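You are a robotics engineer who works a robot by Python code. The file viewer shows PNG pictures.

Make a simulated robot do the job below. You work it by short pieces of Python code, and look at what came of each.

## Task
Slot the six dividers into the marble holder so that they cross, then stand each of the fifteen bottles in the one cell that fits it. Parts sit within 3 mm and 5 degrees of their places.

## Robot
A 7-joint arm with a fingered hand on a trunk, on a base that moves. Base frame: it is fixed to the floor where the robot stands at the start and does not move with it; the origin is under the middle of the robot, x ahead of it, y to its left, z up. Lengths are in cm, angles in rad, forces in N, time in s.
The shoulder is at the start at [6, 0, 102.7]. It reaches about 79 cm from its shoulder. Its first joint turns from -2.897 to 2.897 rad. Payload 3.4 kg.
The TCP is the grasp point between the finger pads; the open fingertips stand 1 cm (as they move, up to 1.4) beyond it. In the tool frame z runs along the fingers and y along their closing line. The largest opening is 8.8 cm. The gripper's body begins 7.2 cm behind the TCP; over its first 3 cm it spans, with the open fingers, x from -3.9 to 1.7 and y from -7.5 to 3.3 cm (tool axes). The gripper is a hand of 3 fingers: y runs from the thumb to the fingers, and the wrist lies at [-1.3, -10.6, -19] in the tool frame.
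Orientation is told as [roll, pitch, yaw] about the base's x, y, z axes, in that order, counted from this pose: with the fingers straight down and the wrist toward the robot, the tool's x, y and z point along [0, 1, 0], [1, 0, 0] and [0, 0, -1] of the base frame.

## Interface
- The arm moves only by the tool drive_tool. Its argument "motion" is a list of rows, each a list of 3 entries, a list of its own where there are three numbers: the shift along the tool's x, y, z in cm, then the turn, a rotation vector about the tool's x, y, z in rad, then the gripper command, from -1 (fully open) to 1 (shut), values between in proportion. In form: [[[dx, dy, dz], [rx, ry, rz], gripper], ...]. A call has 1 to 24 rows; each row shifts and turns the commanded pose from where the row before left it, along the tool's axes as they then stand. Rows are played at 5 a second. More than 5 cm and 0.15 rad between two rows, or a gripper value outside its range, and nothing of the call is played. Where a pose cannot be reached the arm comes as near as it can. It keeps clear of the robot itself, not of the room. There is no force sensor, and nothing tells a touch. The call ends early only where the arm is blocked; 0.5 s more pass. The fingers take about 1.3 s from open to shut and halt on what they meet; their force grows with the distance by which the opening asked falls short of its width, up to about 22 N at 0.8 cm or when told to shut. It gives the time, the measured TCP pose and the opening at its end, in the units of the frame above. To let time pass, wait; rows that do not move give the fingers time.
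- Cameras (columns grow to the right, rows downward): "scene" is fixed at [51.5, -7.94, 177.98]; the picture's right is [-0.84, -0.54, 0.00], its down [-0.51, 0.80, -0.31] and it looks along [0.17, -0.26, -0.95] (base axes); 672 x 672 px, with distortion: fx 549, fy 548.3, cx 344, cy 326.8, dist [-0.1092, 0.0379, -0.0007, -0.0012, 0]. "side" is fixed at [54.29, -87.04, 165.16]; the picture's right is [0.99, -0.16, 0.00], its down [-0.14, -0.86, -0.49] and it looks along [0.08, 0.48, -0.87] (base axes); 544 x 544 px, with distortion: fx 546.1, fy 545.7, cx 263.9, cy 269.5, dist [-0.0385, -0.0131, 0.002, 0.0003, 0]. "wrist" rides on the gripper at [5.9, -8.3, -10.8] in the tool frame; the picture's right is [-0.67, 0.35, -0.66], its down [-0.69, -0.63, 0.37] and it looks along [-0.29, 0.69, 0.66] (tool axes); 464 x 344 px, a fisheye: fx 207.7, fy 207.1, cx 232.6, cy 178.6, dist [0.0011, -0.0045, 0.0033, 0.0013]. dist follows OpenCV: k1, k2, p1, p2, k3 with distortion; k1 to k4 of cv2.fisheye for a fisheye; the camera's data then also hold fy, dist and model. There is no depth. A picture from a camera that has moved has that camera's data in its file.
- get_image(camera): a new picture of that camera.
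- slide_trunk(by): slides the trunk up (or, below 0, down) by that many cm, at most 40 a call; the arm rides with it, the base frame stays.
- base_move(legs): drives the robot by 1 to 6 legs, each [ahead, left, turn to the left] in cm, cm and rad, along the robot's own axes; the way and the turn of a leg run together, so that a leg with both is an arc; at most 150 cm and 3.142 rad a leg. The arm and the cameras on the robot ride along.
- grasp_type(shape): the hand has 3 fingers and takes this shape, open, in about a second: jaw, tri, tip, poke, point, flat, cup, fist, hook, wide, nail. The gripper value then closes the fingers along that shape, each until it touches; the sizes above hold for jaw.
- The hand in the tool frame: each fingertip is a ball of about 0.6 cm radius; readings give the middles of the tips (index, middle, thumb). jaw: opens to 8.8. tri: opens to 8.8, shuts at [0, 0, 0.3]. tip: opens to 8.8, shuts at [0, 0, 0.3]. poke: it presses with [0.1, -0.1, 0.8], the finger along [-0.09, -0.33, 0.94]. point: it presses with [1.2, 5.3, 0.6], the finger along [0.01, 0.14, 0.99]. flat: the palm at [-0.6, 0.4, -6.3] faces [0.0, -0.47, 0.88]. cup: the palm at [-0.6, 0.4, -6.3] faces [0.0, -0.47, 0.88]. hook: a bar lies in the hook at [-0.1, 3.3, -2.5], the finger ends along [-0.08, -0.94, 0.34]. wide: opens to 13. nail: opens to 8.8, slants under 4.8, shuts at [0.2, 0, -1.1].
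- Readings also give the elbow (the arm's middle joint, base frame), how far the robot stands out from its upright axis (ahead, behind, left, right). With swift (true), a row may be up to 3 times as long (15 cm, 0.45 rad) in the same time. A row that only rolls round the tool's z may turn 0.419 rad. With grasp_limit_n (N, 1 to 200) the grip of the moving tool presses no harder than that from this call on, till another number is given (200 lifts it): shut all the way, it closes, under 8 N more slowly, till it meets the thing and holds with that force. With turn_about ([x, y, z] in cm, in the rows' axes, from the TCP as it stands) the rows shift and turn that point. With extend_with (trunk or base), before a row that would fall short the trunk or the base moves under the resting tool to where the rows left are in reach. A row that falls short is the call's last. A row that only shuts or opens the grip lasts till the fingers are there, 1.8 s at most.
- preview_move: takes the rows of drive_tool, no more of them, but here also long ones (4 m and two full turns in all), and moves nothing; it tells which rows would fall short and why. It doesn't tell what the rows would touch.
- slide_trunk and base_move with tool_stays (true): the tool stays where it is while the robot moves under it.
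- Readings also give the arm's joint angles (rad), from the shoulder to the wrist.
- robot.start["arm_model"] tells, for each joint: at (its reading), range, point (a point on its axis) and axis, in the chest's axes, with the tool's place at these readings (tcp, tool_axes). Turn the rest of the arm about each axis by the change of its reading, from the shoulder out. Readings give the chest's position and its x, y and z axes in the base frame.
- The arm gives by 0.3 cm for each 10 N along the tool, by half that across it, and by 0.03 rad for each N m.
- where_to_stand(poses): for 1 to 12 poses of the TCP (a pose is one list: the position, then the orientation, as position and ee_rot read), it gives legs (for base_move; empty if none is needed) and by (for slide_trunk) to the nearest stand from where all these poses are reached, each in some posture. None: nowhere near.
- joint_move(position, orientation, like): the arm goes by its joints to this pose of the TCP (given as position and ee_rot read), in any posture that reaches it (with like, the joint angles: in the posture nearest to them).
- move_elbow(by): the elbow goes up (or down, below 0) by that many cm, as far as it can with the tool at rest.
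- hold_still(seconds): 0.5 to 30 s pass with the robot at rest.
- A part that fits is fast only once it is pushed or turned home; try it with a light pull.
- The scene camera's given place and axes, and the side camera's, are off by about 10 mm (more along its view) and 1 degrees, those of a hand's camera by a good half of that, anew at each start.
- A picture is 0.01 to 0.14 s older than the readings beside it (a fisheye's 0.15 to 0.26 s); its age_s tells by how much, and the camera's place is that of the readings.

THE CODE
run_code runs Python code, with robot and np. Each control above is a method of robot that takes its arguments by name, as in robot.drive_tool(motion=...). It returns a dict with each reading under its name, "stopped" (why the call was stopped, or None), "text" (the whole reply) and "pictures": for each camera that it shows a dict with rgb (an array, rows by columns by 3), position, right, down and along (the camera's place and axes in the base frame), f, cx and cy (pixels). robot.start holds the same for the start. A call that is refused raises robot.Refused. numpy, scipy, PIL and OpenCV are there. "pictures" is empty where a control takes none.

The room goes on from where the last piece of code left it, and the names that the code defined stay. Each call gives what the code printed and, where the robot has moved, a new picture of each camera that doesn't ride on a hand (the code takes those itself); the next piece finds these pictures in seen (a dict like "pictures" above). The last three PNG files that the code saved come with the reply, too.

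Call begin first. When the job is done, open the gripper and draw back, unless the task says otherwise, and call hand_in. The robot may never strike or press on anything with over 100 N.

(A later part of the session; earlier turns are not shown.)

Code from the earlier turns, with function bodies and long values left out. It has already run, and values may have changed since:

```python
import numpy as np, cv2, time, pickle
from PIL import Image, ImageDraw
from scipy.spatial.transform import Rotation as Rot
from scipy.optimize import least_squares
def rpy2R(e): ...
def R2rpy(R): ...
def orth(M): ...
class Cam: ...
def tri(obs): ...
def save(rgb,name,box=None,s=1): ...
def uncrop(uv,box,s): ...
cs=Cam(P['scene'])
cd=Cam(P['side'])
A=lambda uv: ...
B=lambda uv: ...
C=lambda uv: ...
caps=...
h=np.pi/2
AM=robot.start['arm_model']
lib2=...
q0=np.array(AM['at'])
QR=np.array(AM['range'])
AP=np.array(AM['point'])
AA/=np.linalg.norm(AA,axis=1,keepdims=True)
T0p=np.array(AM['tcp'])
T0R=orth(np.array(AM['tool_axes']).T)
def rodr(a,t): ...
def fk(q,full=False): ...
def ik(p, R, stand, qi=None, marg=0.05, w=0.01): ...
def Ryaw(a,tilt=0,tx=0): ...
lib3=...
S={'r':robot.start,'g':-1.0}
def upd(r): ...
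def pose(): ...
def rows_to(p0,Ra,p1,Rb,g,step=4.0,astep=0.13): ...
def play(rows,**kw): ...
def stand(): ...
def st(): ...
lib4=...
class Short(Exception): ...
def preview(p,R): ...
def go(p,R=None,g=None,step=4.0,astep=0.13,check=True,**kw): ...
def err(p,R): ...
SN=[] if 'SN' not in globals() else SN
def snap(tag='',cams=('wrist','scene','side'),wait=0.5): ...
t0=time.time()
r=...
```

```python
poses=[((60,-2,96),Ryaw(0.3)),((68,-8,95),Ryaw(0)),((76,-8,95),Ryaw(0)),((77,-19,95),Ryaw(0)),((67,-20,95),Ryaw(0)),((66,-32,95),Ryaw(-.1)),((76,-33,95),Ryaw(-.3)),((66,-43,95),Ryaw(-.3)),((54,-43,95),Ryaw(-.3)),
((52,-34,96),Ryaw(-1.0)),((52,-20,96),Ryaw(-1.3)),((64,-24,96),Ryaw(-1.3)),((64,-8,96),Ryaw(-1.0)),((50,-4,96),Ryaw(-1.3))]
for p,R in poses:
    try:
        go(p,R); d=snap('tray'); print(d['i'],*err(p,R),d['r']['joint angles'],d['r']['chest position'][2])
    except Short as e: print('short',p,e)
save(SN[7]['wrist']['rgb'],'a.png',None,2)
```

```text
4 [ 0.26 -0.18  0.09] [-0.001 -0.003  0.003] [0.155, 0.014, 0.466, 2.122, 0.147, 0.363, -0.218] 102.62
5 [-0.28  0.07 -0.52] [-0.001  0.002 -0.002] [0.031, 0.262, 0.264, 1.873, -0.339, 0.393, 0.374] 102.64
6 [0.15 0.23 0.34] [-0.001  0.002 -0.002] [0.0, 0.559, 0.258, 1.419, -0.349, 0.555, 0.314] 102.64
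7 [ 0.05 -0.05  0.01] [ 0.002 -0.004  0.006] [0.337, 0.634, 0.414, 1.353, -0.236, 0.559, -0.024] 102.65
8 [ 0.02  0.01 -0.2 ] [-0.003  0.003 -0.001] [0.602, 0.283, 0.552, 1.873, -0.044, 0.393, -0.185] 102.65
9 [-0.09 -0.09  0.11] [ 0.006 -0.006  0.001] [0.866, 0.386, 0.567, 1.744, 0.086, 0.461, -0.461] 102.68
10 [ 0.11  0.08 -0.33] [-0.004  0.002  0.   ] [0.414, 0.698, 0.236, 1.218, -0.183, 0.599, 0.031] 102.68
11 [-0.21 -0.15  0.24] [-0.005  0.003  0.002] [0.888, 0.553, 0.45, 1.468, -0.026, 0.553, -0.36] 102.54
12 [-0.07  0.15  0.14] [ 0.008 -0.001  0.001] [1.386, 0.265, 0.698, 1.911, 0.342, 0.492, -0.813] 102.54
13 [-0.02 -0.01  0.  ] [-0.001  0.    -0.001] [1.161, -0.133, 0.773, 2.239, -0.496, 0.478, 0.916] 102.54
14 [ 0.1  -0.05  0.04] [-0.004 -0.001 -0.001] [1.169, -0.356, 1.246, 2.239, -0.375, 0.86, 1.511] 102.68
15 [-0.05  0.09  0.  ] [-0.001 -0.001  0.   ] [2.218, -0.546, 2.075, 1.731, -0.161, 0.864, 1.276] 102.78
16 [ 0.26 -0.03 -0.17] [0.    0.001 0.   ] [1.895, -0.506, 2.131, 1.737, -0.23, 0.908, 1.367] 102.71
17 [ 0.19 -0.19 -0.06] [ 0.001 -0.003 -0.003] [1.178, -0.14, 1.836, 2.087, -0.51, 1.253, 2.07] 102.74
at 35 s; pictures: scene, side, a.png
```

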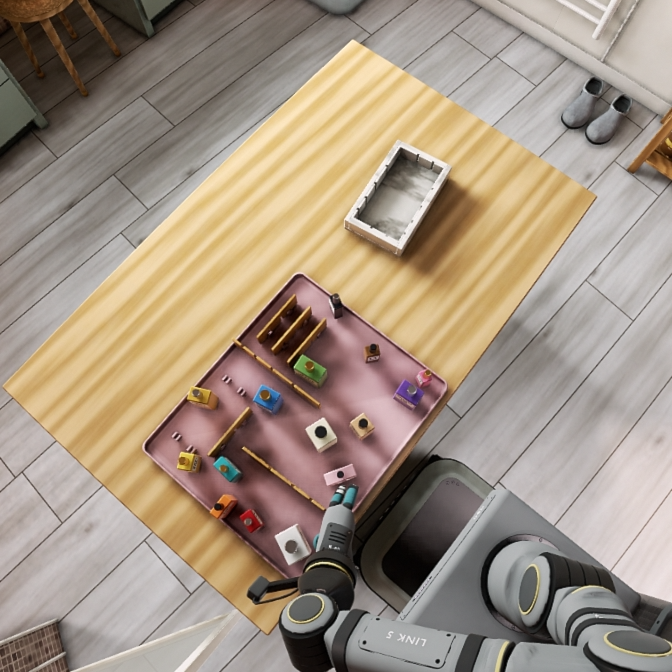

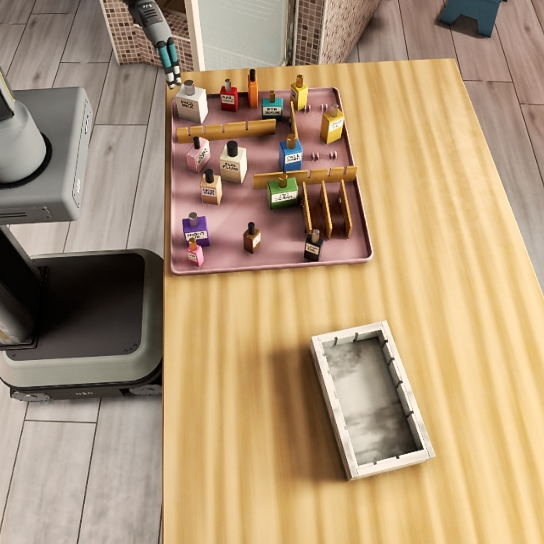

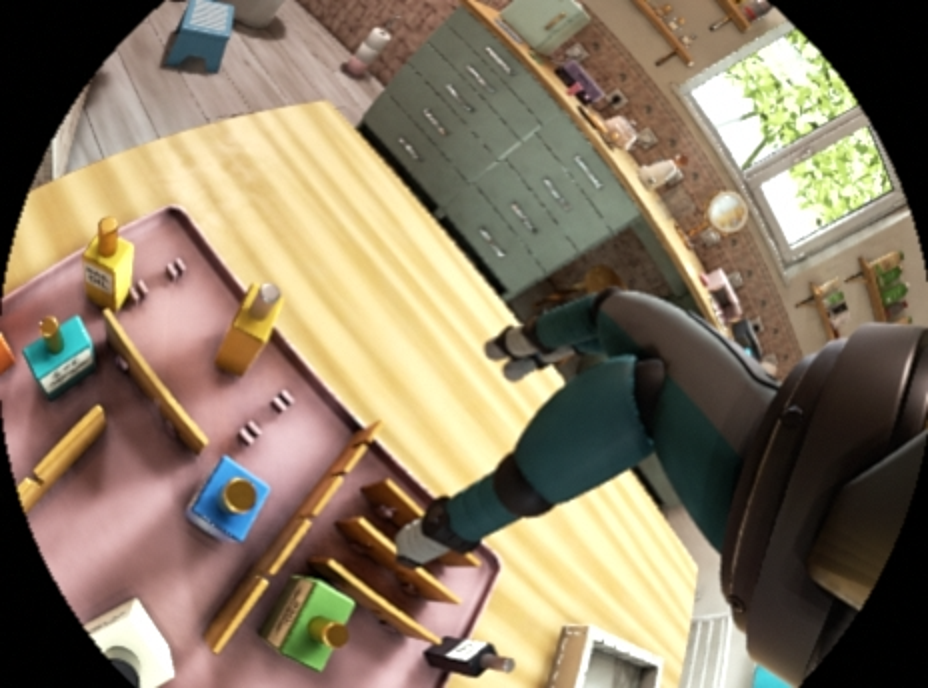

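```python
poses=[((60,-4,97),Ryaw(-.2)),((62,-2,96),Ryaw(0.9)),((60,-12,96),Ryaw(1.4)),((70,-8,96),Ryaw(1.0)),((67,-20,96),Ryaw(1.1)),((57,-26,96),Ryaw(1.1)),
((62,-20,98),Ryaw(0.2,0,0.5)),((70,-24,97),Ryaw(0,0.35,0.5)),((64,-12,97),Ryaw(0,0.35,0.4)),((66,-24,100),Ryaw(0,-0.4,0)),((66,-30,100),Ryaw(0))]
for p,R in poses:
    try:
        go(p,R); d=snap('tray'); print(d['i'],*err(p,R),d['r']['joint angles'],d['r']['chest position'][2])
    except Short as e: print('short',p,e)
r=upd(robot.base_move(legs=[[0,-43,0]])); st()
d=snap('holder')
save(d['wrist']['rgb'],'a.png',None,2)
save(SN[25]['wrist']['rgb'],'b.png',None,2)
```

```text
18 [-0.06  0.19  0.1 ] [-0.001  0.004  0.   ] [1.117, 0.312, 1.676, 2.108, -1.051, 0.757, 1.267] 102.76
19 [-0.23  0.04 -0.03] [ 0.002 -0.     0.001] [0.991, 1.068, 1.676, 1.899, -0.99, 0.859, -0.115] 102.72
20 [ 0.18  0.08 -0.09] [-0.001 -0.001 -0.002] [1.091, 1.351, 1.768, 1.689, -0.834, 1.312, -0.885] 102.69
21 [ 0.05 -0.02 -0.05] [-0.002 -0.002  0.002] [0.805, 1.255, 1.627, 1.414, -0.956, 1.101, -0.529] 102.57
22 [-0.08 -0.13  0.1 ] [ 0.003  0.004 -0.002] [1.042, 1.333, 1.696, 1.367, -0.873, 1.307, -0.866] 102.63
23 [0.02 0.   0.06] [ 0.002 -0.002  0.003] [1.459, 1.372, 1.792, 1.707, -0.827, 1.354, -0.923] 102.47
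24 [0.01 0.02 0.02] [ 0.001 -0.001 -0.002] [0.984, 0.885, 1.457, 1.494, -0.901, 1.386, 0.159] 102.59
25 [0.03 0.11 0.02] [-0.002  0.002 -0.002] [0.654, 1.203, 1.347, 0.71, -0.813, 1.576, -0.005] 102.66
26 [-0.17 -0.29 -0.22] [-0.001 -0.003  0.007] [1.012, 0.993, 1.508, 1.583, -0.771, 1.145, 0.415] 102.7
27 [-0.12  0.25  0.05] [-0.003  0.001 -0.003] [1.225, 0.571, 1.496, 1.873, -1.314, 0.864, 0.579] 102.64
28 [ 0.01 -0.2  -0.05] [ 0.001  0.005 -0.003] [1.391, 0.915, 1.571, 1.658, -1.028, 0.883, 0.192] 102.64
pos [61.93, -72.28, 100.09] rot [0.004, 0.004, 0.005] w 8.77 q [1.393, 0.913, 1.573, 1.662, -1.028, 0.883, 0.194] base [8.98, -54.6, -0.1] cz 102.59
at 62 s; pictures: scene, side, a.png, b.png
```

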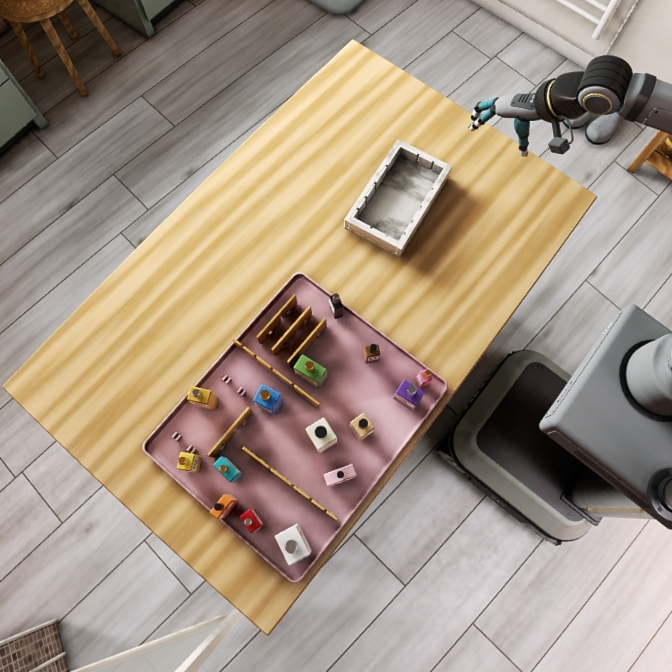

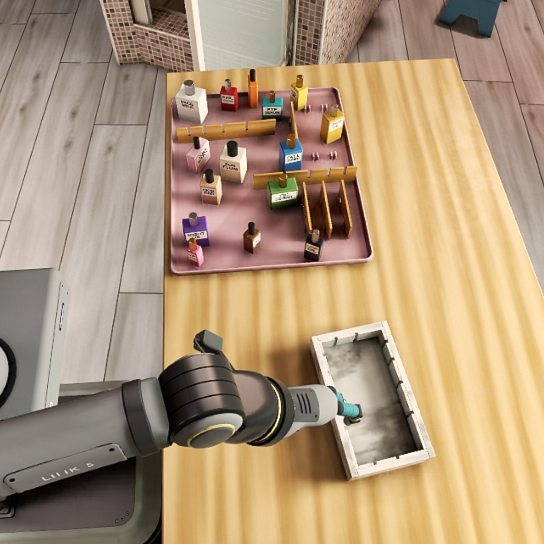

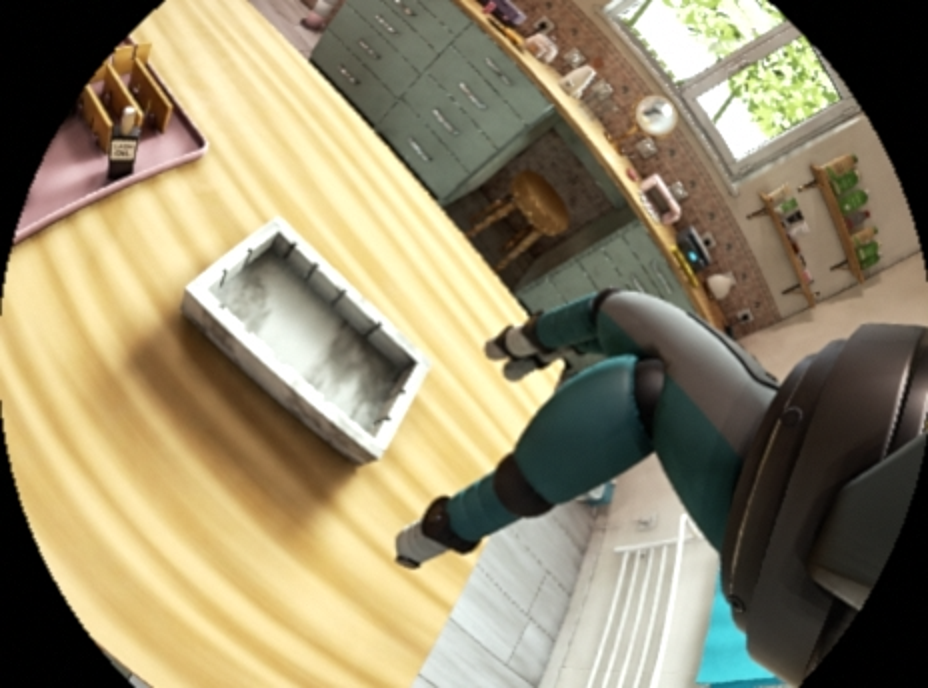

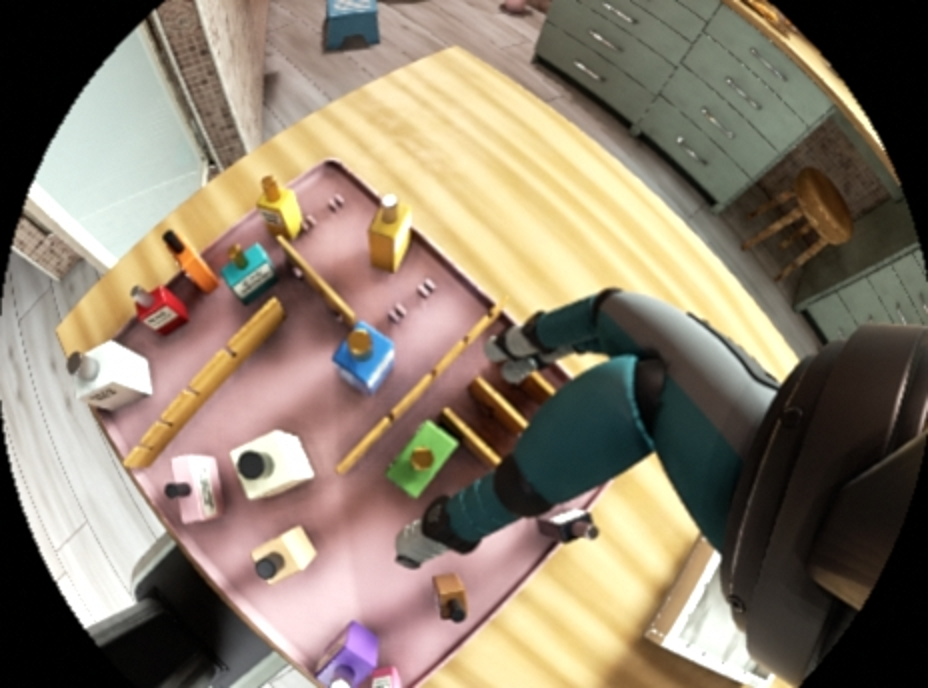

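```python
r=upd(robot.base_move(legs=[[3,-5,0]])); st()
poses=[((68,-74,92),Ryaw(0)),((76,-76,90),Ryaw(-.2)),((78,-68,89),Ryaw(0)),((76,-60,89),Ryaw(0)),((72,-54,90),Ryaw(0.4)),((70,-60,90),Ryaw(1.1)),((73,-68,92),Ryaw(0,0.35,0.4)),((72,-66,92),Ryaw(0,0,0.5)),
((70,-70,90),Ryaw(-.8)),((68,-64,89),Ryaw(-1.5)),((72,-74,89),Ryaw(-1.5)),((74,-62,90),Ryaw(-1.2)),((70,-46,96),Ryaw(-.3)),((66,-50,100),Ryaw(-.3))]
for p,R in poses:
    try:
        go(p,R); d=snap('holder'); print(d['i'],*err(p,R),d['r']['joint angles'],d['r']['elbow'][2])
    except Short as e: print('short',p,e)
save(SN[32]['wrist']['rgb'],'a.png',None,2)
pickle.dump(SN,open('SN.pkl','wb'))
```

```text
pos [64.39, -77.54, 100.02] rot [0.004, 0.004, 0.005] w 8.77 q [1.393, 0.913, 1.573, 1.662, -1.028, 0.883, 0.194] base [11.59, -60.35, -0.095] cz 102.56
30 [ 0.06  0.11 -0.15] [-0.007  0.003 -0.005] [1.162, 0.935, 1.316, 1.688, -1.196, 0.684, 0.403] 117.37
31 [-0.03 -0.05  0.08] [0.004 0.001 0.009] [0.82, 1.08, 1.138, 1.251, -1.255, 0.773, 0.504] 113.49
32 [-0.03 -0.19  0.12] [-0.    -0.005 -0.005] [0.691, 1.136, 1.168, 1.236, -1.288, 0.761, 0.445] 112.71
33 [-0.15  0.18  0.2 ] [-0.002  0.001  0.002] [0.599, 1.021, 1.122, 1.41, -1.36, 0.747, 0.728] 115.04
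34 [ 0.29 -0.03 -0.34] [ 0.001  0.001 -0.   ] [0.689, 1.079, 1.293, 1.546, -1.267, 0.717, 0.346] 114.13
35 [-0.14  0.    0.18] [ 0.003 -0.005 -0.003] [0.808, 1.391, 1.573, 1.292, -0.953, 1.134, -0.796] 106.78
36 [ 0.06 -0.2   0.16] [-0.001  0.003  0.005] [0.538, 1.286, 1.29, 0.646, -0.829, 1.395, 0.002] 108.35
37 [-0.09  0.28 -0.3 ] [-0.    -0.002 -0.002] [0.415, 1.192, 1.183, 0.771, -1.065, 1.445, 0.194] 111.1
38 [0.12 0.04 0.07] [-0.004  0.001  0.001] [0.653, 0.775, 0.953, 1.607, -1.415, 0.988, 1.55] 119.95
39 [-0.02 -0.09 -0.03] [-0.     0.003 -0.005] [0.291, 0.92, 0.86, 1.332, -1.274, 1.531, 2.147] 116.61
40 [ 0.17  0.05 -0.04] [ 0.005 -0.004  0.003] [0.363, 1.03, 0.798, 1.061, -1.326, 1.449, 1.874] 113.89
41 [-0.08  0.03 -0.02] [-0.002  0.003 -0.   ] [0.183, 1.009, 0.843, 1.096, -1.361, 1.429, 1.812] 114.77
42 [-0.28 -0.01  0.01] [-0.005 -0.003 -0.005] [0.284, 0.78, 1.134, 1.497, -1.37, 1.107, 1.358] 119.81
43 [ 0.33 -0.18  0.01] [0.003 0.005 0.007] [0.581, 0.614, 1.319, 1.677, -1.237, 1.07, 1.276] 123.28
at 93 s; pictures: scene, side, a.png
```

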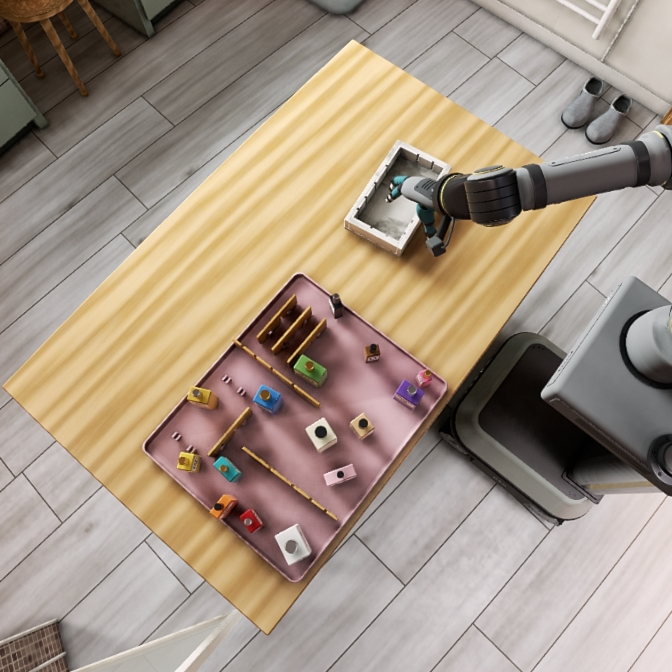

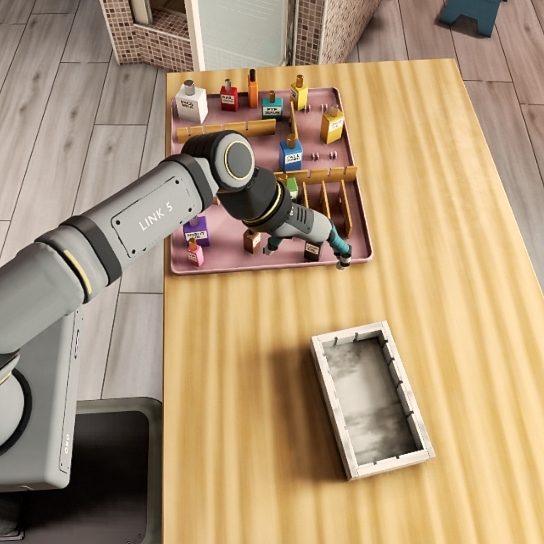

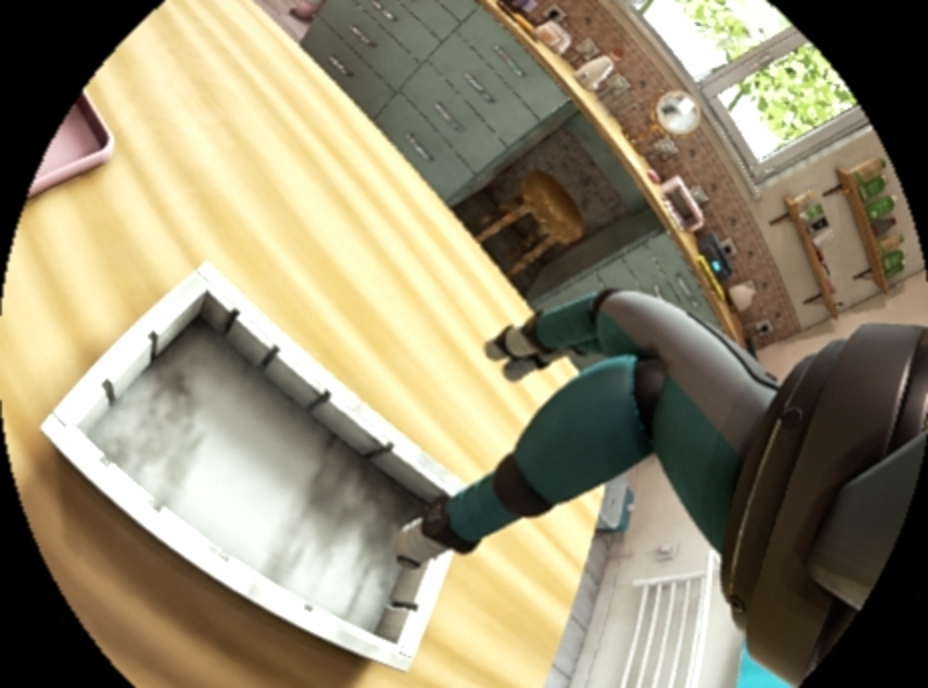

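```python
import os; print(os.cpu_count(), cv2.__version__)
W=np.array([d['wrist']['rgb'] for d in SN]).astype(np.float32)
# hand mask
hm=np.zeros((344,464),np.uint8)
poly=np.array([(478,345),(500,320),(540,305),(600,282),(660,290),(730,325),(775,365),(820,330),(928,315),(928,688),(745,688),(715,620),(715,545),(680,510),(650,465),(560,510),(480,555),(415,575),(388,560),(392,525),(490,465),(540,400),(555,375),(505,388)])/2
cv2.fillPoly(hm,[poly.astype(np.int32)],1)
vig=(W.max(axis=(0,3))>40).astype(np.uint8); vig=cv2.erode(vig,np.ones((9,9)))
wmask=(vig>0)&(hm==0)
sift=cv2.SIFT_create(contrastThreshold=0.02,enable_precise_upscale=True)
def feats(rgb,mask):
    g=cv2.cvtColor(rgb,cv2.COLOR_RGB2GRAY)
    k,de=sift.detectAndCompute(g,mask.astype(np.uint8))
    uv=np.array([x.pt for x in k]);sz=np.array([x.size for x in k])
    de=np.sqrt(de/de.sum(1,keepdims=True))
    ok=sz<8
    return uv[ok],de[ok]
F=[feats(d['wrist']['rgb'],wmask) for d in SN]
print([len(f[0]) for f in F])
CW=[Cam(d['wrist']) for d in SN]
RAY=[c.ray(f[0]) for c,f in zip(CW,F)]
M=[]
t0=time.time()
for i in range(len(SN)):
    for j in range(i+1,len(SN)):
        b=CW[j].pos-CW[i].pos
        if np.linalg.norm(b)>35: continue
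        b/=np.linalg.norm(b)
        n=np.cross(RAY[i],b);n/=np.linalg.norm(n,axis=1,keepdims=True)
        ep=np.abs(n@RAY[j].T)
        D=F[i][1]@F[j][1].T; D2=np.where(ep<0.05,D,0)
        a=D2.argmax(1); bb=D2.argmax(0)
        s=np.sort(D2,1); dd=np.sqrt(np.maximum(2-2*s[:,-2:],1e-9))
        ok=(bb[a]==np.arange(len(a)))&(dd[:,1]<0.7*dd[:,0])&(dd[:,1]<0.4)
        for k in np.where(ok)[0]: M.append((i,k,j,a[k],dd[k,1]))
print(len(M),time.time()-t0)
```

```text
2 4.12.0
[1117, 1047, 1210, 1181, 1286, 1033, 1031, 1015, 1072, 996, 791, 709, 744, 656, 719, 673, 723, 887, 1089, 1239, 1110, 1151, 1080, 1111, 747, 819, 883, 949, 1078, 876, 798, 638, 776, 766, 814, 951, 558, 461, 498, 640, 620, 430, 707, 688]
30820 9.523972988128662
at 93 s; pictures: none, as the robot has not moved
```

```python
import scipy.sparse as sp, scipy.sparse.linalg as spl
M.sort(key=lambda m:m[4])
tr={};own={}
nid=0
for i,k,j,l,_ in M:
    a=own.get((i,k));b=own.get((j,l))
    if a is None and b is None: tr[nid]={i:k,j:l};own[(i,k)]=own[(j,l)]=nid;nid+=1
    elif a is None:
        if i not in tr[b]: tr[b][i]=k;own[(i,k)]=b
    elif b is None:
        if j not in tr[a]: tr[a][j]=l;own[(j,l)]=a
    elif a!=b and not(set(tr[a])&set(tr[b])):
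        for x,y in tr[b].items(): tr[a][x]=y;own[(x,y)]=a
        del tr[b]
X=[];OB=[]
for t in tr.values():
    if len(t)<4: continue
    A_=np.zeros((3,3));b_=np.zeros(3)
    for i,k in t.items():
        d=RAY[i][k];Mx=np.eye(3)-np.outer(d,d);A_+=Mx;b_+=Mx@CW[i].pos
    x=np.linalg.solve(A_+1e-9*np.eye(3),b_)
    e=np.array([np.linalg.norm(CW[i].proj(x)-F[i][0][k]) for i,k in t.items()])
    if np.median(e)>8 or np.linalg.norm(x-[65,-30,90])>500: continue
    for i,k in t.items(): OB.append((i,len(X),*F[i][0][k]))
    X.append(x)
X=np.array(X);OB=np.array(OB);print(X.shape,OB.shape, (np.linalg.norm(X-[65,-30,80],axis=1)<60).sum())
c0=CW[0].copy();c0.pos=np.zeros(3);c0.R=np.eye(3)
def ba(X,OB,sp_=0.1,sr=0.003,src='cam',iters=12):
    n=len(SN);ci=OB[:,0].astype(int);pi=OB[:,1].astype(int);uv=OB[:,2:]
    if src=='cam': bp=np.array([c.pos for c in CW]);bR=np.array([c.R for c in CW])
    else:
        bp=np.array([d['p']+d['R']@HP0 for d in SN]);bR=np.array([d['R']@HR0 for d in SN])
    he=np.zeros(6);dl=np.zeros((n,6));X=X.copy()
    def cams(he,dl):
        return bp+bR@he[:3]+dl[:,:3], Rot.from_rotvec(dl[:,3:]).as_matrix()@bR@Rot.from_rotvec(he[3:]).as_matrix()
    def res(he,dl,X):
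        p,R=cams(he,dl);q=np.einsum('ni,nij->nj',X[pi]-p[ci],R[ci]);return c0.proj(q)-uv
    m=len(OB);N=6+6*n+3*len(X)
    for it in range(iters):
        r=res(he,dl,X);en=np.linalg.norm(r,axis=1);sc=max(0.4,3*0.6**it);w=1/np.sqrt(1+(en/sc)**2)/0.4
        rows=[];cols=[];vals=[];ri=np.arange(2*m)
        for k in range(6):
            e=np.zeros(6);e[k]=1e-5
            rows+= [ri,ri];cols+=[np.full(2*m,k),np.repeat(6+6*ci+k,2)]
            vals+=[((res(he+e,dl,X)-r)/1e-5*w[:,None]).ravel(),((res(he,dl+e,X)-r)/1e-5*w[:,None]).ravel()]
        for k in range(3):
            e=np.zeros(3);e[k]=1e-5
            rows.append(ri);cols.append(np.repeat(6+6*n+3*pi+k,2));vals.append(((res(he,dl,X+e)-r)/1e-5*w[:,None]).ravel())
        J=sp.csr_matrix((np.concatenate(vals),(np.concatenate(rows),np.concatenate(cols))),shape=(2*m,N))
        pr=np.concatenate([[1]*3,[1/.02**2]*3,np.tile([1/sp_**2]*3+[1/sr**2]*3,n),np.full(3*len(X),1e-4)])
        x0=np.concatenate([he,dl.ravel(),np.zeros(3*len(X))])
        H=(J.T@J+sp.diags(pr)).tocsc();g=J.T@(r*w[:,None]).ravel()+pr*x0
        dx=-spl.spsolve(H,g)
        he+=dx[:6];dl+=dx[6:6+6*n].reshape(n,6);X+=dx[6+6*n:].reshape(-1,3)
    en=np.linalg.norm(res(he,dl,X),axis=1)
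    return he,dl,X,en,cams(he,dl)
HP0=np.mean([(c.pos-d['p'])@d['R'] for c,d in zip(CW,SN)],0);HR0=orth(np.mean([d['R'].T@c.R for c,d in zip(CW,SN)],0))
print(HP0,np.std([(c.pos-d['p'])@d['R'] for c,d in zip(CW,SN)],0),np.std([Rot.from_matrix(d['R'].T@c.R@HR0.T).as_rotvec() for c,d in zip(CW,SN)],0))
for src in ['cam','tcp']:
    t0=time.time();he,dl,X2,en,(cp,cR)=ba(X,OB,src=src);print(src,he,np.percentile(en,[50,80,95]),dl.std(0)*[1,1,1,100,100,100],time.time()-t0)
    globals()['sol_'+src]=(he,dl,X2,en,cp,cR)
print(np.hstack([sol_cam[1]*[1,1,1,100,100,100],sol_tcp[1]*[1,1,1,100,100,100]]).round(2))
```

```text
(1457, 3) (9925, 4) 376
[  5.853  -8.304 -10.794] [0.096 0.079 0.081] [0.001 0.001 0.001]
cam [-0.5    0.021 -1.22   0.009  0.006 -0.008] [0.233 0.762 3.159] [0.067 0.056 0.05  0.094 0.088 0.098] 19.861351013183594
tcp [-0.533  0.052 -1.24   0.009  0.006 -0.008] [0.233 0.759 3.133] [0.054 0.06  0.057 0.119 0.113 0.095] 16.67915987968445
[[-0.02 -0.03  0.08 -0.14  0.01  0.05  0.02  0.08 -0.03 -0.12 -0.05  0.07]
 [ 0.01  0.01 -0.07  0.03  0.05  0.09  0.02 -0.02  0.01 -0.1  -0.09  0.07]
 [-0.01  0.06  0.02 -0.03  0.09 -0.06  0.01  0.02 -0.01  0.05 -0.04  0.07]
 [ 0.04 -0.14  0.08 -0.05 -0.02 -0.02  0.06 -0.13  0.    0.04 -0.07  0.05]
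 [ 0.   -0.01 -0.02 -0.14 -0.01  0.07  0.01 -0.03 -0.1  -0.08  0.02  0.03]
 [ 0.12 -0.04  0.08  0.02  0.11 -0.03  0.01 -0.01  0.06  0.07  0.13 -0.01]
 [-0.06 -0.   -0.05 -0.14  0.01 -0.01 -0.01 -0.06  0.01  0.07  0.11  0.04]
 [-0.01  0.02  0.   -0.05  0.07  0.04 -0.07  0.03  0.    0.24  0.07  0.1 ]
 [ 0.05  0.02  0.04 -0.08  0.05  0.06 -0.09  0.03  0.04  0.05 -0.11  0.08]
 [-0.02 -0.13  0.03 -0.16 -0.03 -0.19 -0.01  0.15 -0.01 -0.23 -0.02 -0.02]
 [-0.04 -0.    0.02  0.21  0.01  0.02 -0.01  0.02  0.02 -0.13  0.11  0.14]
 [ 0.03  0.02  0.   -0.   -0.09  0.05 -0.02  0.04  0.04  0.11 -0.01  0.04]
 [ 0.07 -0.03  0.07  0.04 -0.    0.06  0.06 -0.07  0.06 -0.16 -0.1  -0.04]
 [-0.01 -0.   -0.    0.05 -0.05 -0.02  0.05 -0.04 -0.06 -0.06 -0.17 -0.08]
 [ 0.03 -0.06 -0.02 -0.15 -0.12 -0.06  0.02  0.04 -0.11  0.13 -0.05 -0.04]
 [-0.08  0.   -0.06 -0.13 -0.06 -0.16 -0.03  0.06 -0.07 -0.18 -0.04 -0.11]
 [-0.   -0.02 -0.   -0.08  0.03 -0.13  0.08 -0.02  0.04 -0.11  0.06 -0.19]
 [ 0.06  0.03  0.01  0.12 -0.07 -0.03 -0.02 -0.    0.11 -0.    0.03 -0.05]
 [-0.06  0.03  0.07 -0.08 -0.06 -0.08 -0.08  0.01  0.06  0.02 -0.09 -0.09]
 [ 0.03  0.03 -0.05 -0.1   0.24  0.03  0.06 -0.03  0.04 -0.23  0.35 -0.05]
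 [ 0.07  0.05  0.02 -0.18 -0.06 -0.1   0.01 -0.   -0.06 -0.22  0.06  0.19]
 [-0.04  0.04  0.07 -0.11  0.09 -0.07  0.05  0.01  0.1  -0.07  0.19 -0.15]
 [ 0.02  0.04 -0.02 -0.01 -0.11 -0.16 -0.1   0.05 -0.01 -0.09 -0.04 -0.06]
 [ 0.03 -0.06 -0.04  0.02  0.03 -0.05 -0.    0.03 -0.06 -0.04  0.01  0.09]
 [-0.02 -0.    0.04  0.06 -0.04  0.11 -0.06  0.05  0.01 -0.06 -0.06 -0.05]
 [-0.05  0.02  0.03 -0.04  0.11 -0.05 -0.01  0.01 -0.04 -0.15  0.11 -0.12]
 [ 0.15 -0.   -0.05 -0.08  0.11 -0.03  0.11  0.03  0.1  -0.26  0.17 -0.12]
 [ 0.03  0.17 -0.1  -0.09  0.05 -0.    0.07  0.03  0.1   0.01  0.12 -0.15]
 [-0.14  0.02  0.04  0.12 -0.05  0.03 -0.02 -0.07  0.03  0.12 -0.16  0.15]
 [ 0.06 -0.01 -0.   -0.1  -0.13  0.01 -0.05  0.01 -0.08 -0.25 -0.08  0.01]
 [ 0.03 -0.06 -0.05 -0.02  0.14 -0.02  0.02 -0.1   0.03  0.13 -0.16  0.17]
 [ 0.09  0.02  0.02 -0.   -0.08 -0.02 -0.01  0.01  0.04  0.12 -0.01 -0.15]
 [-0.06  0.16 -0.05 -0.06 -0.01  0.08 -0.06  0.17 -0.04 -0.04 -0.06 -0.  ]
 [-0.03 -0.05 -0.04  0.08 -0.05  0.09  0.05 -0.05 -0.04  0.01  0.05  0.05]
 [ 0.01 -0.    0.02  0.   -0.04 -0.07 -0.02  0.03  0.01 -0.02 -0.12 -0.09]
 [-0.01  0.05 -0.14  0.12  0.17  0.06  0.03  0.01 -0.08  0.03  0.03 -0.1 ]
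 [-0.16 -0.02 -0.07 -0.02  0.05 -0.11 -0.    0.05 -0.11  0.05 -0.03  0.1 ]
 [-0.08 -0.09 -0.02 -0.03 -0.13  0.09  0.04 -0.06  0.03 -0.02  0.02  0.11]
 [ 0.08 -0.03  0.01  0.21 -0.11  0.33 -0.04 -0.08 -0.09  0.11 -0.02  0.04]
 [ 0.04  0.04  0.02 -0.03 -0.14 -0.    0.05  0.01  0.02 -0.16 -0.22  0.03]
 [ 0.08 -0.02 -0.01 -0.13  0.14 -0.11  0.05  0.03 -0.02 -0.1   0.13  0.03]
 [ 0.05  0.    0.03 -0.16 -0.03  0.08  0.03 -0.08  0.06 -0.16  0.06  0.03]
 [-0.17 -0.01  0.03  0.03 -0.03  0.23 -0.05 -0.13 -0.01  0.06  0.2   0.14]
 [-0.08 -0.01  0.04  0.08 -0.11  0.11 -0.16 -0.01 -0.01  0.06 -0.14  0.06]]
at 93 s; pictures: none, as the robot has not moved
```

```python
# combine both readings as prior
def prior_cam(d):
    c=Cam(d['wrist']);p2=d['p']+d['R']@HP0;R2=d['R']@HR0
    c.pos=(c.pos+p2)/2;c.R=orth(c.R+R2);return c
CW=[prior_cam(d) for d in SN]
good=sol_cam[3]<1.5
OB2=OB[good];cnt=np.bincount(OB2[:,1].astype(int),minlength=len(X));keep=cnt>=4
idx=np.cumsum(keep)-1;OB2=OB2[keep[OB2[:,1].astype(int)]];OB2[:,1]=idx[OB2[:,1].astype(int)]
he,dl,XM,en,(cp,cR)=ba(sol_cam[2][keep],OB2,sp_=0.05,sr=0.0009,src='cam',iters=9)
print(he,np.percentile(en,[50,80,95]),dl.std(0)*[1,1,1,100,100,100])
HP=HP0+HR0@he[:3];HR=HR0@Rot.from_rotvec(he[3:]).as_matrix();print(HP,HR.T)
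CB=[]
for i in range(len(SN)):
    c=c0.copy();c.pos=cp[i];c.R=cR[i];CB.append(c)
ct=c0.copy();ct.pos=HP;ct.R=HR
def draw(rgb,segs=(),pts=(),box=None,s=3,name='a.png',col=(255,0,0)):
    im=Image.fromarray(rgb)
    if box is None: box=(0,0,im.width,im.height)
    box=[int(round(b)) for b in box]
    im=im.crop(box);im=im.resize((int(im.width*s),int(im.height*s)),Image.BICUBIC);D=ImageDraw.Draw(im)
    T=lambda u:(np.asarray(u)-box[:2]+.5)*s-.5
    for sg in segs: D.line([tuple(x) for x in T(sg)],fill=col,width=1)
    for p in pts:
        x,y=T(p);D.ellipse([x-1,y-1,x+1,y+1],fill=(0,255,0))
    if name: im.save(name)
    return im
def ball(c,x,r):
    d=x-c.pos;d/=np.linalg.norm(d);a=np.cross(d,[1,.3,0]);a/=np.linalg.norm(a);b=np.cross(d,a);t=np.linspace(0,2*np.pi,25)[:,None]
    return c.proj(x+r*(a*np.cos(t)+b*np.sin(t)))
draw(SN[32]['wrist']['rgb'],[ball(ct,np.array(t),0.6) for t in SN[32]['r']['fingertips']],box=(180,140,310,300),s=5)
near=XM[(XM[:,2]<95)&(XM[:,2]>70)&(XM[:,0]>45)&(XM[:,0]<100)&(XM[:,1]<10)&(XM[:,1]>-90)]
hh=near[near[:,1]<-50];print(np.sort(hh[:,2]).round(1));print(np.sort(near[near[:,1]>-50][:,2]).round(1)[:80])
def ortho(c,rgb,x0,x1,y0,y1,z,ppc=30,mask=None):
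    ys=np.arange(y1,y0,-1/ppc);xs=np.arange(x1,x0,-1/ppc)
    G=np.stack([*np.meshgrid(xs,ys,indexing='ij'),np.full((len(xs),len(ys)),z)],-1)
    uv=c.proj(G).astype(np.float32)
    im=cv2.remap(rgb,uv[...,0],uv[...,1],cv2.INTER_CUBIC)
    if mask is not None:
        m=cv2.remap(mask.astype(np.uint8),uv[...,0],uv[...,1],cv2.INTER_NEAREST)>0; return im,m
    return im
```

```text
[-0.505  0.018 -1.246  0.009  0.005 -0.008] [0.204 0.486 0.967] [0.034 0.035 0.024 0.058 0.064 0.058]
[  6.534  -9.357 -11.28 ] [[-0.663  0.349 -0.662]
 [-0.693 -0.62   0.367]
 [-0.282  0.702  0.654]]
[73.1 74.5 74.8 74.9 74.9 75.  75.2 75.2 75.5 75.5 75.7 75.8 75.8 75.8 75.9 76.  76.  76.1 76.1 76.1 76.1 76.1 76.1 76.1 76.1 76.1 76.2 76.2 76.2 76.2 76.2
 76.2 76.2 76.2 76.2 76.2 76.2 76.2 76.2 76.2 76.2 76.2 76.2 76.2 76.2 76.2 76.2 76.2 76.2 76.2 76.2 76.2 76.2 76.2 76.2 76.2 76.2 76.2 76.2 76.3 76.3 76.3
 76.3 76.3 76.3 76.3 76.3 76.3 76.4 76.5 76.6 76.6 76.7 76.8 76.8 77.1 77.2 77.6 77.8 77.8 78.  78.1 78.2 78.3 78.3 78.4 78.4 78.4 78.5 78.6 78.6 78.6 78.7
 78.7 78.7 78.8 78.8 78.9 78.9 79.  79.  79.  79.  79.  79.1 79.1 79.2 79.2 79.2 79.2 79.3 79.3 79.3 79.3 79.3 79.4 79.4 79.4 79.5 79.6]
[74.  74.1 74.6 74.6 74.8 74.9 74.9 74.9 75.  75.1 75.2 75.2 75.2 75.3 75.3 75.3 75.4 75.4 75.5 75.5 75.5 75.6 75.6 75.6 75.6 75.6 75.7 75.7 75.8 75.8 75.8
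 75.9 75.9 75.9 75.9 75.9 76.  76.  76.  76.1 76.1 76.1 76.1 76.1 76.2 76.2 76.2 76.2 76.2 76.3 76.3 76.3 76.3 76.4 76.4 76.5 76.5 76.5 76.5 76.6 76.7 76.7
 76.7 76.7 76.8 76.8 76.8 76.9 76.9 77.  77.  77.3 77.4 77.6 77.6 77.7 77.8 78.  78.  78.1]
at 93 s; pictures: a.png
```

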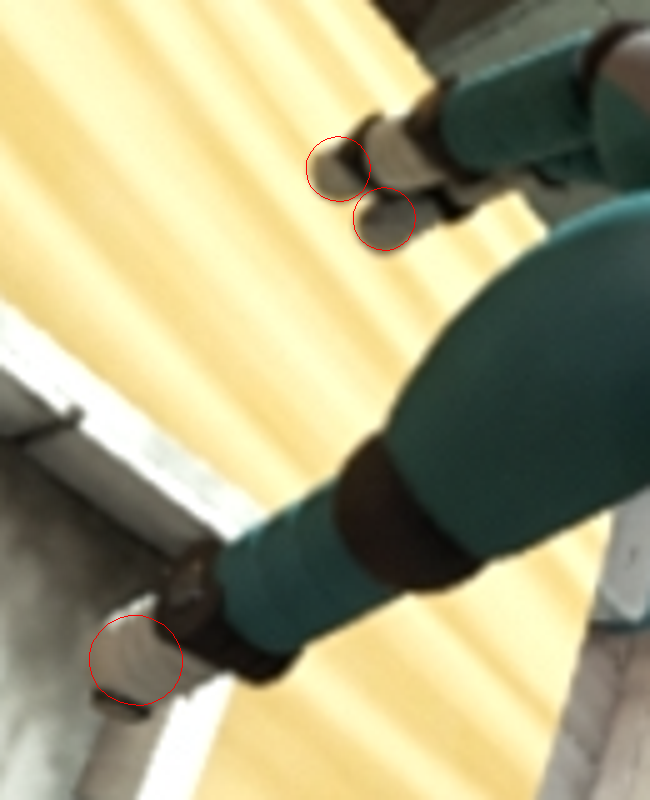

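```python
def stack(ids,x0,x1,y0,y1,z,ppc=30,maxd=35):
    ims=[]
    ctr=np.array([(x0+x1)/2,(y0+y1)/2,z])
    for i in ids:
        if np.linalg.norm(CB[i].pos-ctr)>maxd: continue
        im,m=ortho(CB[i],SN[i]['wrist']['rgb'],x0,x1,y0,y1,z,ppc,wmask)
        im=im.astype(np.float32);im[~m]=np.nan;ims.append(im)
    return np.array(ims)
import warnings;warnings.simplefilter('ignore')
for z in [78.9,79.1,79.2,79.3,79.4,79.5,79.7]:
    a=stack(range(29,44),66,84,-79,-52,z,10).mean(-1);med=np.nanmedian(a,0)
    gy,gx=np.gradient(med);print(z,np.nanmean(gx**2+gy**2))
im=np.nan_to_num(np.nanmedian(stack(range(30,42),66,84,-79,-52,79.3,36),0)).astype(np.uint8);save(im,'a.png')
ims=[draw(SN[i]['wrist']['rgb'],box=b,s=7,name=None) for i,b in [(33,(20,200,140,330)),(31,(130,100,250,230))]]
Image.fromarray(np.hstack([np.array(i) for i in ims])).save('b.png')
```

```text
78.9 114.06404
79.1 117.23991
79.2 117.27392
79.3 116.35672
79.4 114.94706
79.5 112.07113
79.7 106.48344
at 93 s; pictures: a.png, b.png
```

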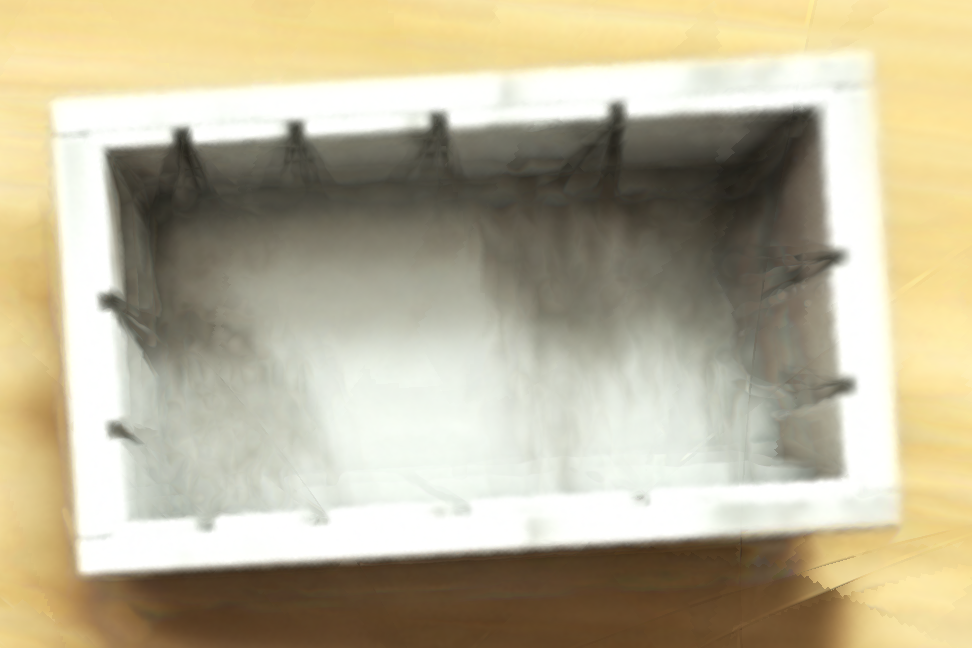

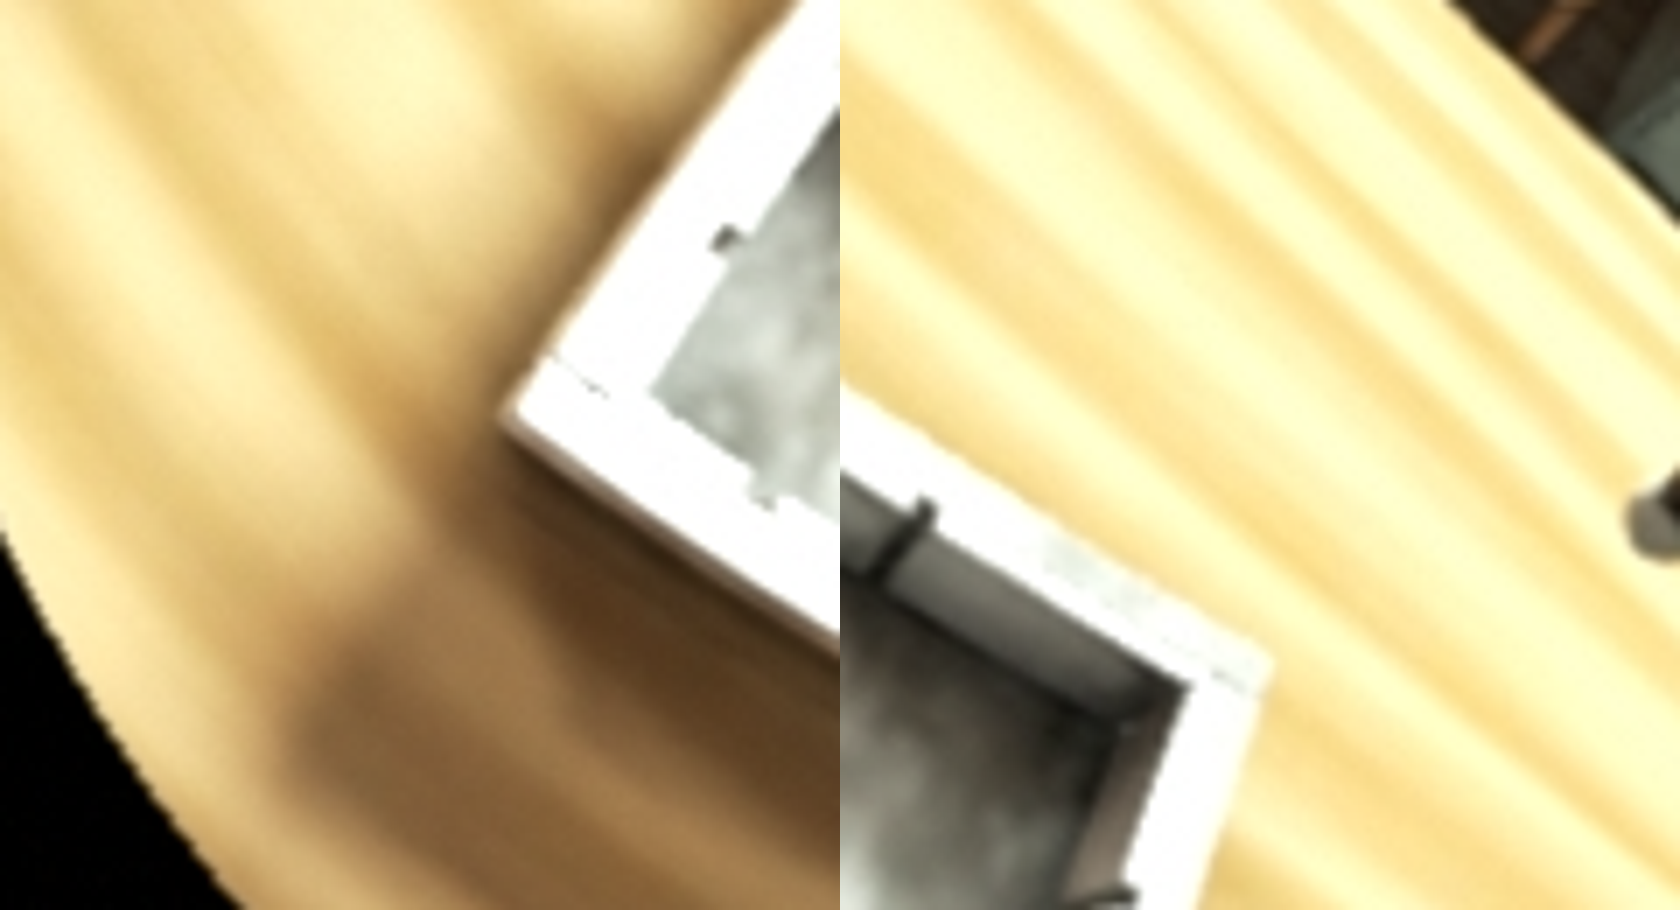

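```python
cl={3:dict(white=(118,331),red=(204,258),orange=(257,207),teal=(322,249),yellow=(345,192),gold=(452,247),blue=(457,359),cream=(398,466),pink=(288,514),tan=(416,576),brown=(541,577),purple=(488,673)),
25:dict(white=(75,362),red=(137,292),orange=(170,236),teal=(236,250),yellow=(268,183),gold=(390,202),blue=(359,340),cream=(251,465),pink=(172,490),tan=(264,569),green=(422,459),brown=(457,613),black=(592,531)),
0:dict(cream=(170,299),tan=(178,380),pink=(94,330),purple=(241,488),rose=(277,522),brown=(316,423),green=(288,307),blue=(244,233),teal=(153,170),yellow=(180,131),gold=(263,159),orange=(106,147),red=(70,184)),
7:dict(yellow=(108,223),teal=(50,323),gold=(268,292),blue=(239,495),green=(336,635),black=(508,665))}
obs_s=[];obs_d=[];CAP={}
for k in caps:
    o=[(CB[i],uncrop(cl[i][k],(0,0),2)) for i in cl if k in cl[i]]
    if len(o)>=2:
        x,e=tri(o);CAP[k]=x;obs_s.append((x,A(caps[k][0])));obs_d.append((x,B(caps[k][1])))
O=lambda u,v:np.array([84-v/36,-52-u/36,79.2])
Hs=lambda uv:uncrop(uv,(330,125),6)
for o,s_,d_ in [((52,101),(86,566),(484,76)),((80,575),(428,752),(108,160)),((898,524),(733,252),(308,868)),((870,52),(408,88),(727,757))]:
    obs_s.append((O(*o),Hs(s_)));obs_d.append((O(*o),C(d_)))
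def fitcam(c,obs):
    X_=np.array([o[0] for o in obs]);U=np.array([o[1] for o in obs])
    s=least_squares(lambda d:np.concatenate([(c.moved(d).proj(X_)-U).ravel(),d[:3]/3,d[3:]/.05]),np.zeros(6),loss='soft_l1')
    print(s.x,np.linalg.norm(c.moved(s.x).proj(X_)-U,axis=1).round(1));return c.moved(s.x)
CS=fitcam(cs,obs_s);CD=fitcam(cd,obs_d)
for k in caps:
    o=[(CB[i],uncrop(cl[i][k],(0,0),2)) for i in cl if k in cl[i]]+[(CS,A(caps[k][0])),(CD,B(caps[k][1]))]
    x,e=tri(o);CAP[k]=x;print(k,x,e.round(1))
print('table corner',tri([(CS,np.array([268.,634])),(CD,np.array([167.,73]))]))
print('table corner',tri([(CS,np.array([3.,386])),(CD,np.array([456.,58]))]))
for uv in [(268,634),(596,197),(353,40),(3,386)]: print(CS.atz(np.array(uv,float),75))
for n_,a,b in [('L1a',(621,778),(108,294)),('L1b',(339,564),(503,258)),('L2a',(569,437),(415,480)),('L2b',(313,240),(829,447)),('S1a',(238,584),(566,188)),('S2a',(475,306),(614,510)),('S3a',(428,270),(691,505)),('S4a',(383,233),(768,502)),('S4b',(494,105),(802,682)),('S3b',(540,141),(722,684)),('S2b',(585,177),(641,688))]:
    print(n_,*tri([(CS,A(a)),(CD,B(b))]))
print(CS.atz(A((358,443)),80.5))
```

```text
[-0.704  0.329  0.786  0.002  0.003  0.018] [0.3 0.9 1.  0.9 1.1 0.7 0.9 0.5 0.2 0.5 0.8 0.3 0.3 0.1 0.6 1.  0.7 0.5]
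[-0.091 -0.132 -1.56  -0.    -0.005 -0.007] [0.6 0.5 0.4 0.8 0.3 0.7 0.9 0.8 0.3 0.6 1.2 1.8 1.1 0.3 0.7 0.6 1.5 0.4]
white [53.871  3.179 84.604] [0.4 0.2 0.3 0.4]
red [62.072  4.126 83.067] [0.7 0.5 0.9 0.5 0.3]
orange [67.556  4.848 84.319] [0.5 0.4 0.3 0.6 0.3]
teal [70.937 -0.478 82.759] [0.5 0.7 0.4 1.2 0.6 0.6]
yellow [77.324  2.465 83.443] [0.6 1.  0.7 1.5 0.5 0.2]
gold [82.332 -8.2   84.377] [0.4 0.3 0.2 0.8 0.5 0.4]
blue [ 72.07  -14.793  84.202] [1.2 0.5 0.5 0.2 0.8 0.6]
green [ 68.787 -23.649  83.7  ] [0.4 1.2 0.2 0.5 0.4]
cream [ 60.399 -14.96   84.518] [0.3 0.7 0.8 0.1 0.2]
pink [ 53.696 -11.031  82.906] [0.6 0.2 0.7 0.4 0.5]
tan [ 55.172 -20.346  83.797] [1.4 0.8 1.9 0.5 0.7]
purple [ 51.245 -29.961  83.743] [1.4 0.8 0.5 0.9]
rose [ 50.619 -34.418  82.751] [0.9 0.8 0.2]
brown [ 61.283 -32.982  82.873] [0.2 0.3 0.7 0.2 0.6]
black [ 72.155 -37.007  83.99 ] [0.5 0.3 0.  0.2]
table corner (array([49.002, 18.619, 74.603]), array([0.344, 0.469]))
table corner (array([118.709,  12.737,  74.928]), array([0.138, 0.162]))
[48.95  18.514 75.   ]
[ 39.524 -91.609  75.   ]
[108.652 -98.415  75.   ]
[118.631  12.724  75.   ]
L1a [50.052 -4.409 79.611] [0.287 0.345]
L1b [70.792 -5.18  79.57 ] [0.072 0.084]
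L2a [ 63.838 -19.15   79.531] [0.463 0.499]
L2b [ 84.363 -20.434  79.604] [0.769 0.797]
S1a [75.019 -0.83  79.765] [0.023 0.027]
S2a [ 73.197 -22.632  79.663] [0.114 0.119]
S3a [ 76.987 -22.888  79.613] [0.168 0.173]
S4a [ 80.771 -23.266  79.568] [0.232 0.237]
S4b [ 79.765 -34.091  79.972] [0.56  0.532]
S3b [ 75.968 -33.695  80.087] [0.066 0.063]
S2b [ 72.233 -33.298  80.062] [0.014 0.014]
[ 73.947 -11.642  80.5  ]
at 93 s; pictures: none, as the robot has not moved
```

```python
from scipy.ndimage import map_coordinates, gaussian_filter
INIT={};tiles=[]
yaws=np.radians(np.arange(0,180,3));ws=np.arange(1.5,6.2,0.05);tt=np.linspace(-.7,.7,7)
for k,c in CAP.items():
    best=None
    for z in np.arange(c[2]-3.4,c[2]-1.5,0.2):
        a=stack(range(0,29),c[0]-4,c[0]+4,c[1]-4,c[1]+4,z,15,36);med=np.nan_to_num(np.nanmedian(a,0))
        gi=np.gradient(med,axis=0);gj=np.gradient(med,axis=1)
        Y,Wd,T=np.meshgrid(yaws,ws,tt,indexing='ij');sc=[]
        for sgn in(1,-1):
            dx=sgn*Wd/2*np.cos(Y)-T*np.sin(Y);dy=sgn*Wd/2*np.sin(Y)+T*np.cos(Y)
            co=[(4-dx)*15,(4-dy)*15]
            g=np.stack([map_coordinates(gi[...,ch],co,order=1)*np.cos(Y)+map_coordinates(gj[...,ch],co,order=1)*np.sin(Y) for ch in range(3)],-1)
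            sc.append(np.linalg.norm(g.mean(2),axis=-1))
        sc=np.sqrt(sc[0]*sc[1])*np.where(ws>2.3,1,0.8)
        m=sc.max(1);tot=np.sqrt(m[:30]*m[30:]);j=tot.argmax()
        if best is None or tot[j]>best[0]: best=(tot[j],z,yaws[j],ws[sc[j].argmax()],ws[sc[j+30].argmax()],med)
    INIT[k]=best[1:5];print(k,np.round(best[:5],2))
    _,z,y,w,d,med=best
    R2=rodr([0,0,1],y)[:2,:2];P4=np.array([[1,1],[1,-1],[-1,-1],[-1,1],[1,1]])*[w/2,d/2]@R2.T
    tiles.append(np.array(draw(med.astype(np.uint8)[:120,:120],[np.stack([(4-P4[:,1])*15,(4-P4[:,0])*15],-1)],s=2,name=None)))
Image.fromarray(np.vstack([np.hstack(tiles[i:i+5]) for i in(0,5,10)])).save('a.png')
```

```text
white [31.3  81.6   1.05  3.85  5.65]
red [16.64 80.47  1.26  2.45  3.5 ]
orange [13.96 82.72  1.52  1.5   3.35]
teal [18.68 80.36  1.41  2.3   4.25]
yellow [20.71 81.44  0.47  2.8   3.  ]
gold [15.19 81.98  0.42  3.5   2.65]
blue [15.59 81.8   0.1   3.4   3.1 ]
green [23.99 81.3   0.05  5.15  2.95]
cream [49.07 82.72  0.58  2.3   2.3 ]
pink [22.96 80.11  0.94  5.45  2.5 ]
tan [27.05 81.8   1.31  1.7   3.5 ]
purple [21.44 81.54  0.    4.25  3.1 ]
brown [26.64 81.07  0.73  2.45  2.7 ]
black [28.68 81.19  1.1   1.75  3.2 ]
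rose [16.98 80.15  0.94  2.3   1.8 ]
at 93 s; pictures: a.png
```

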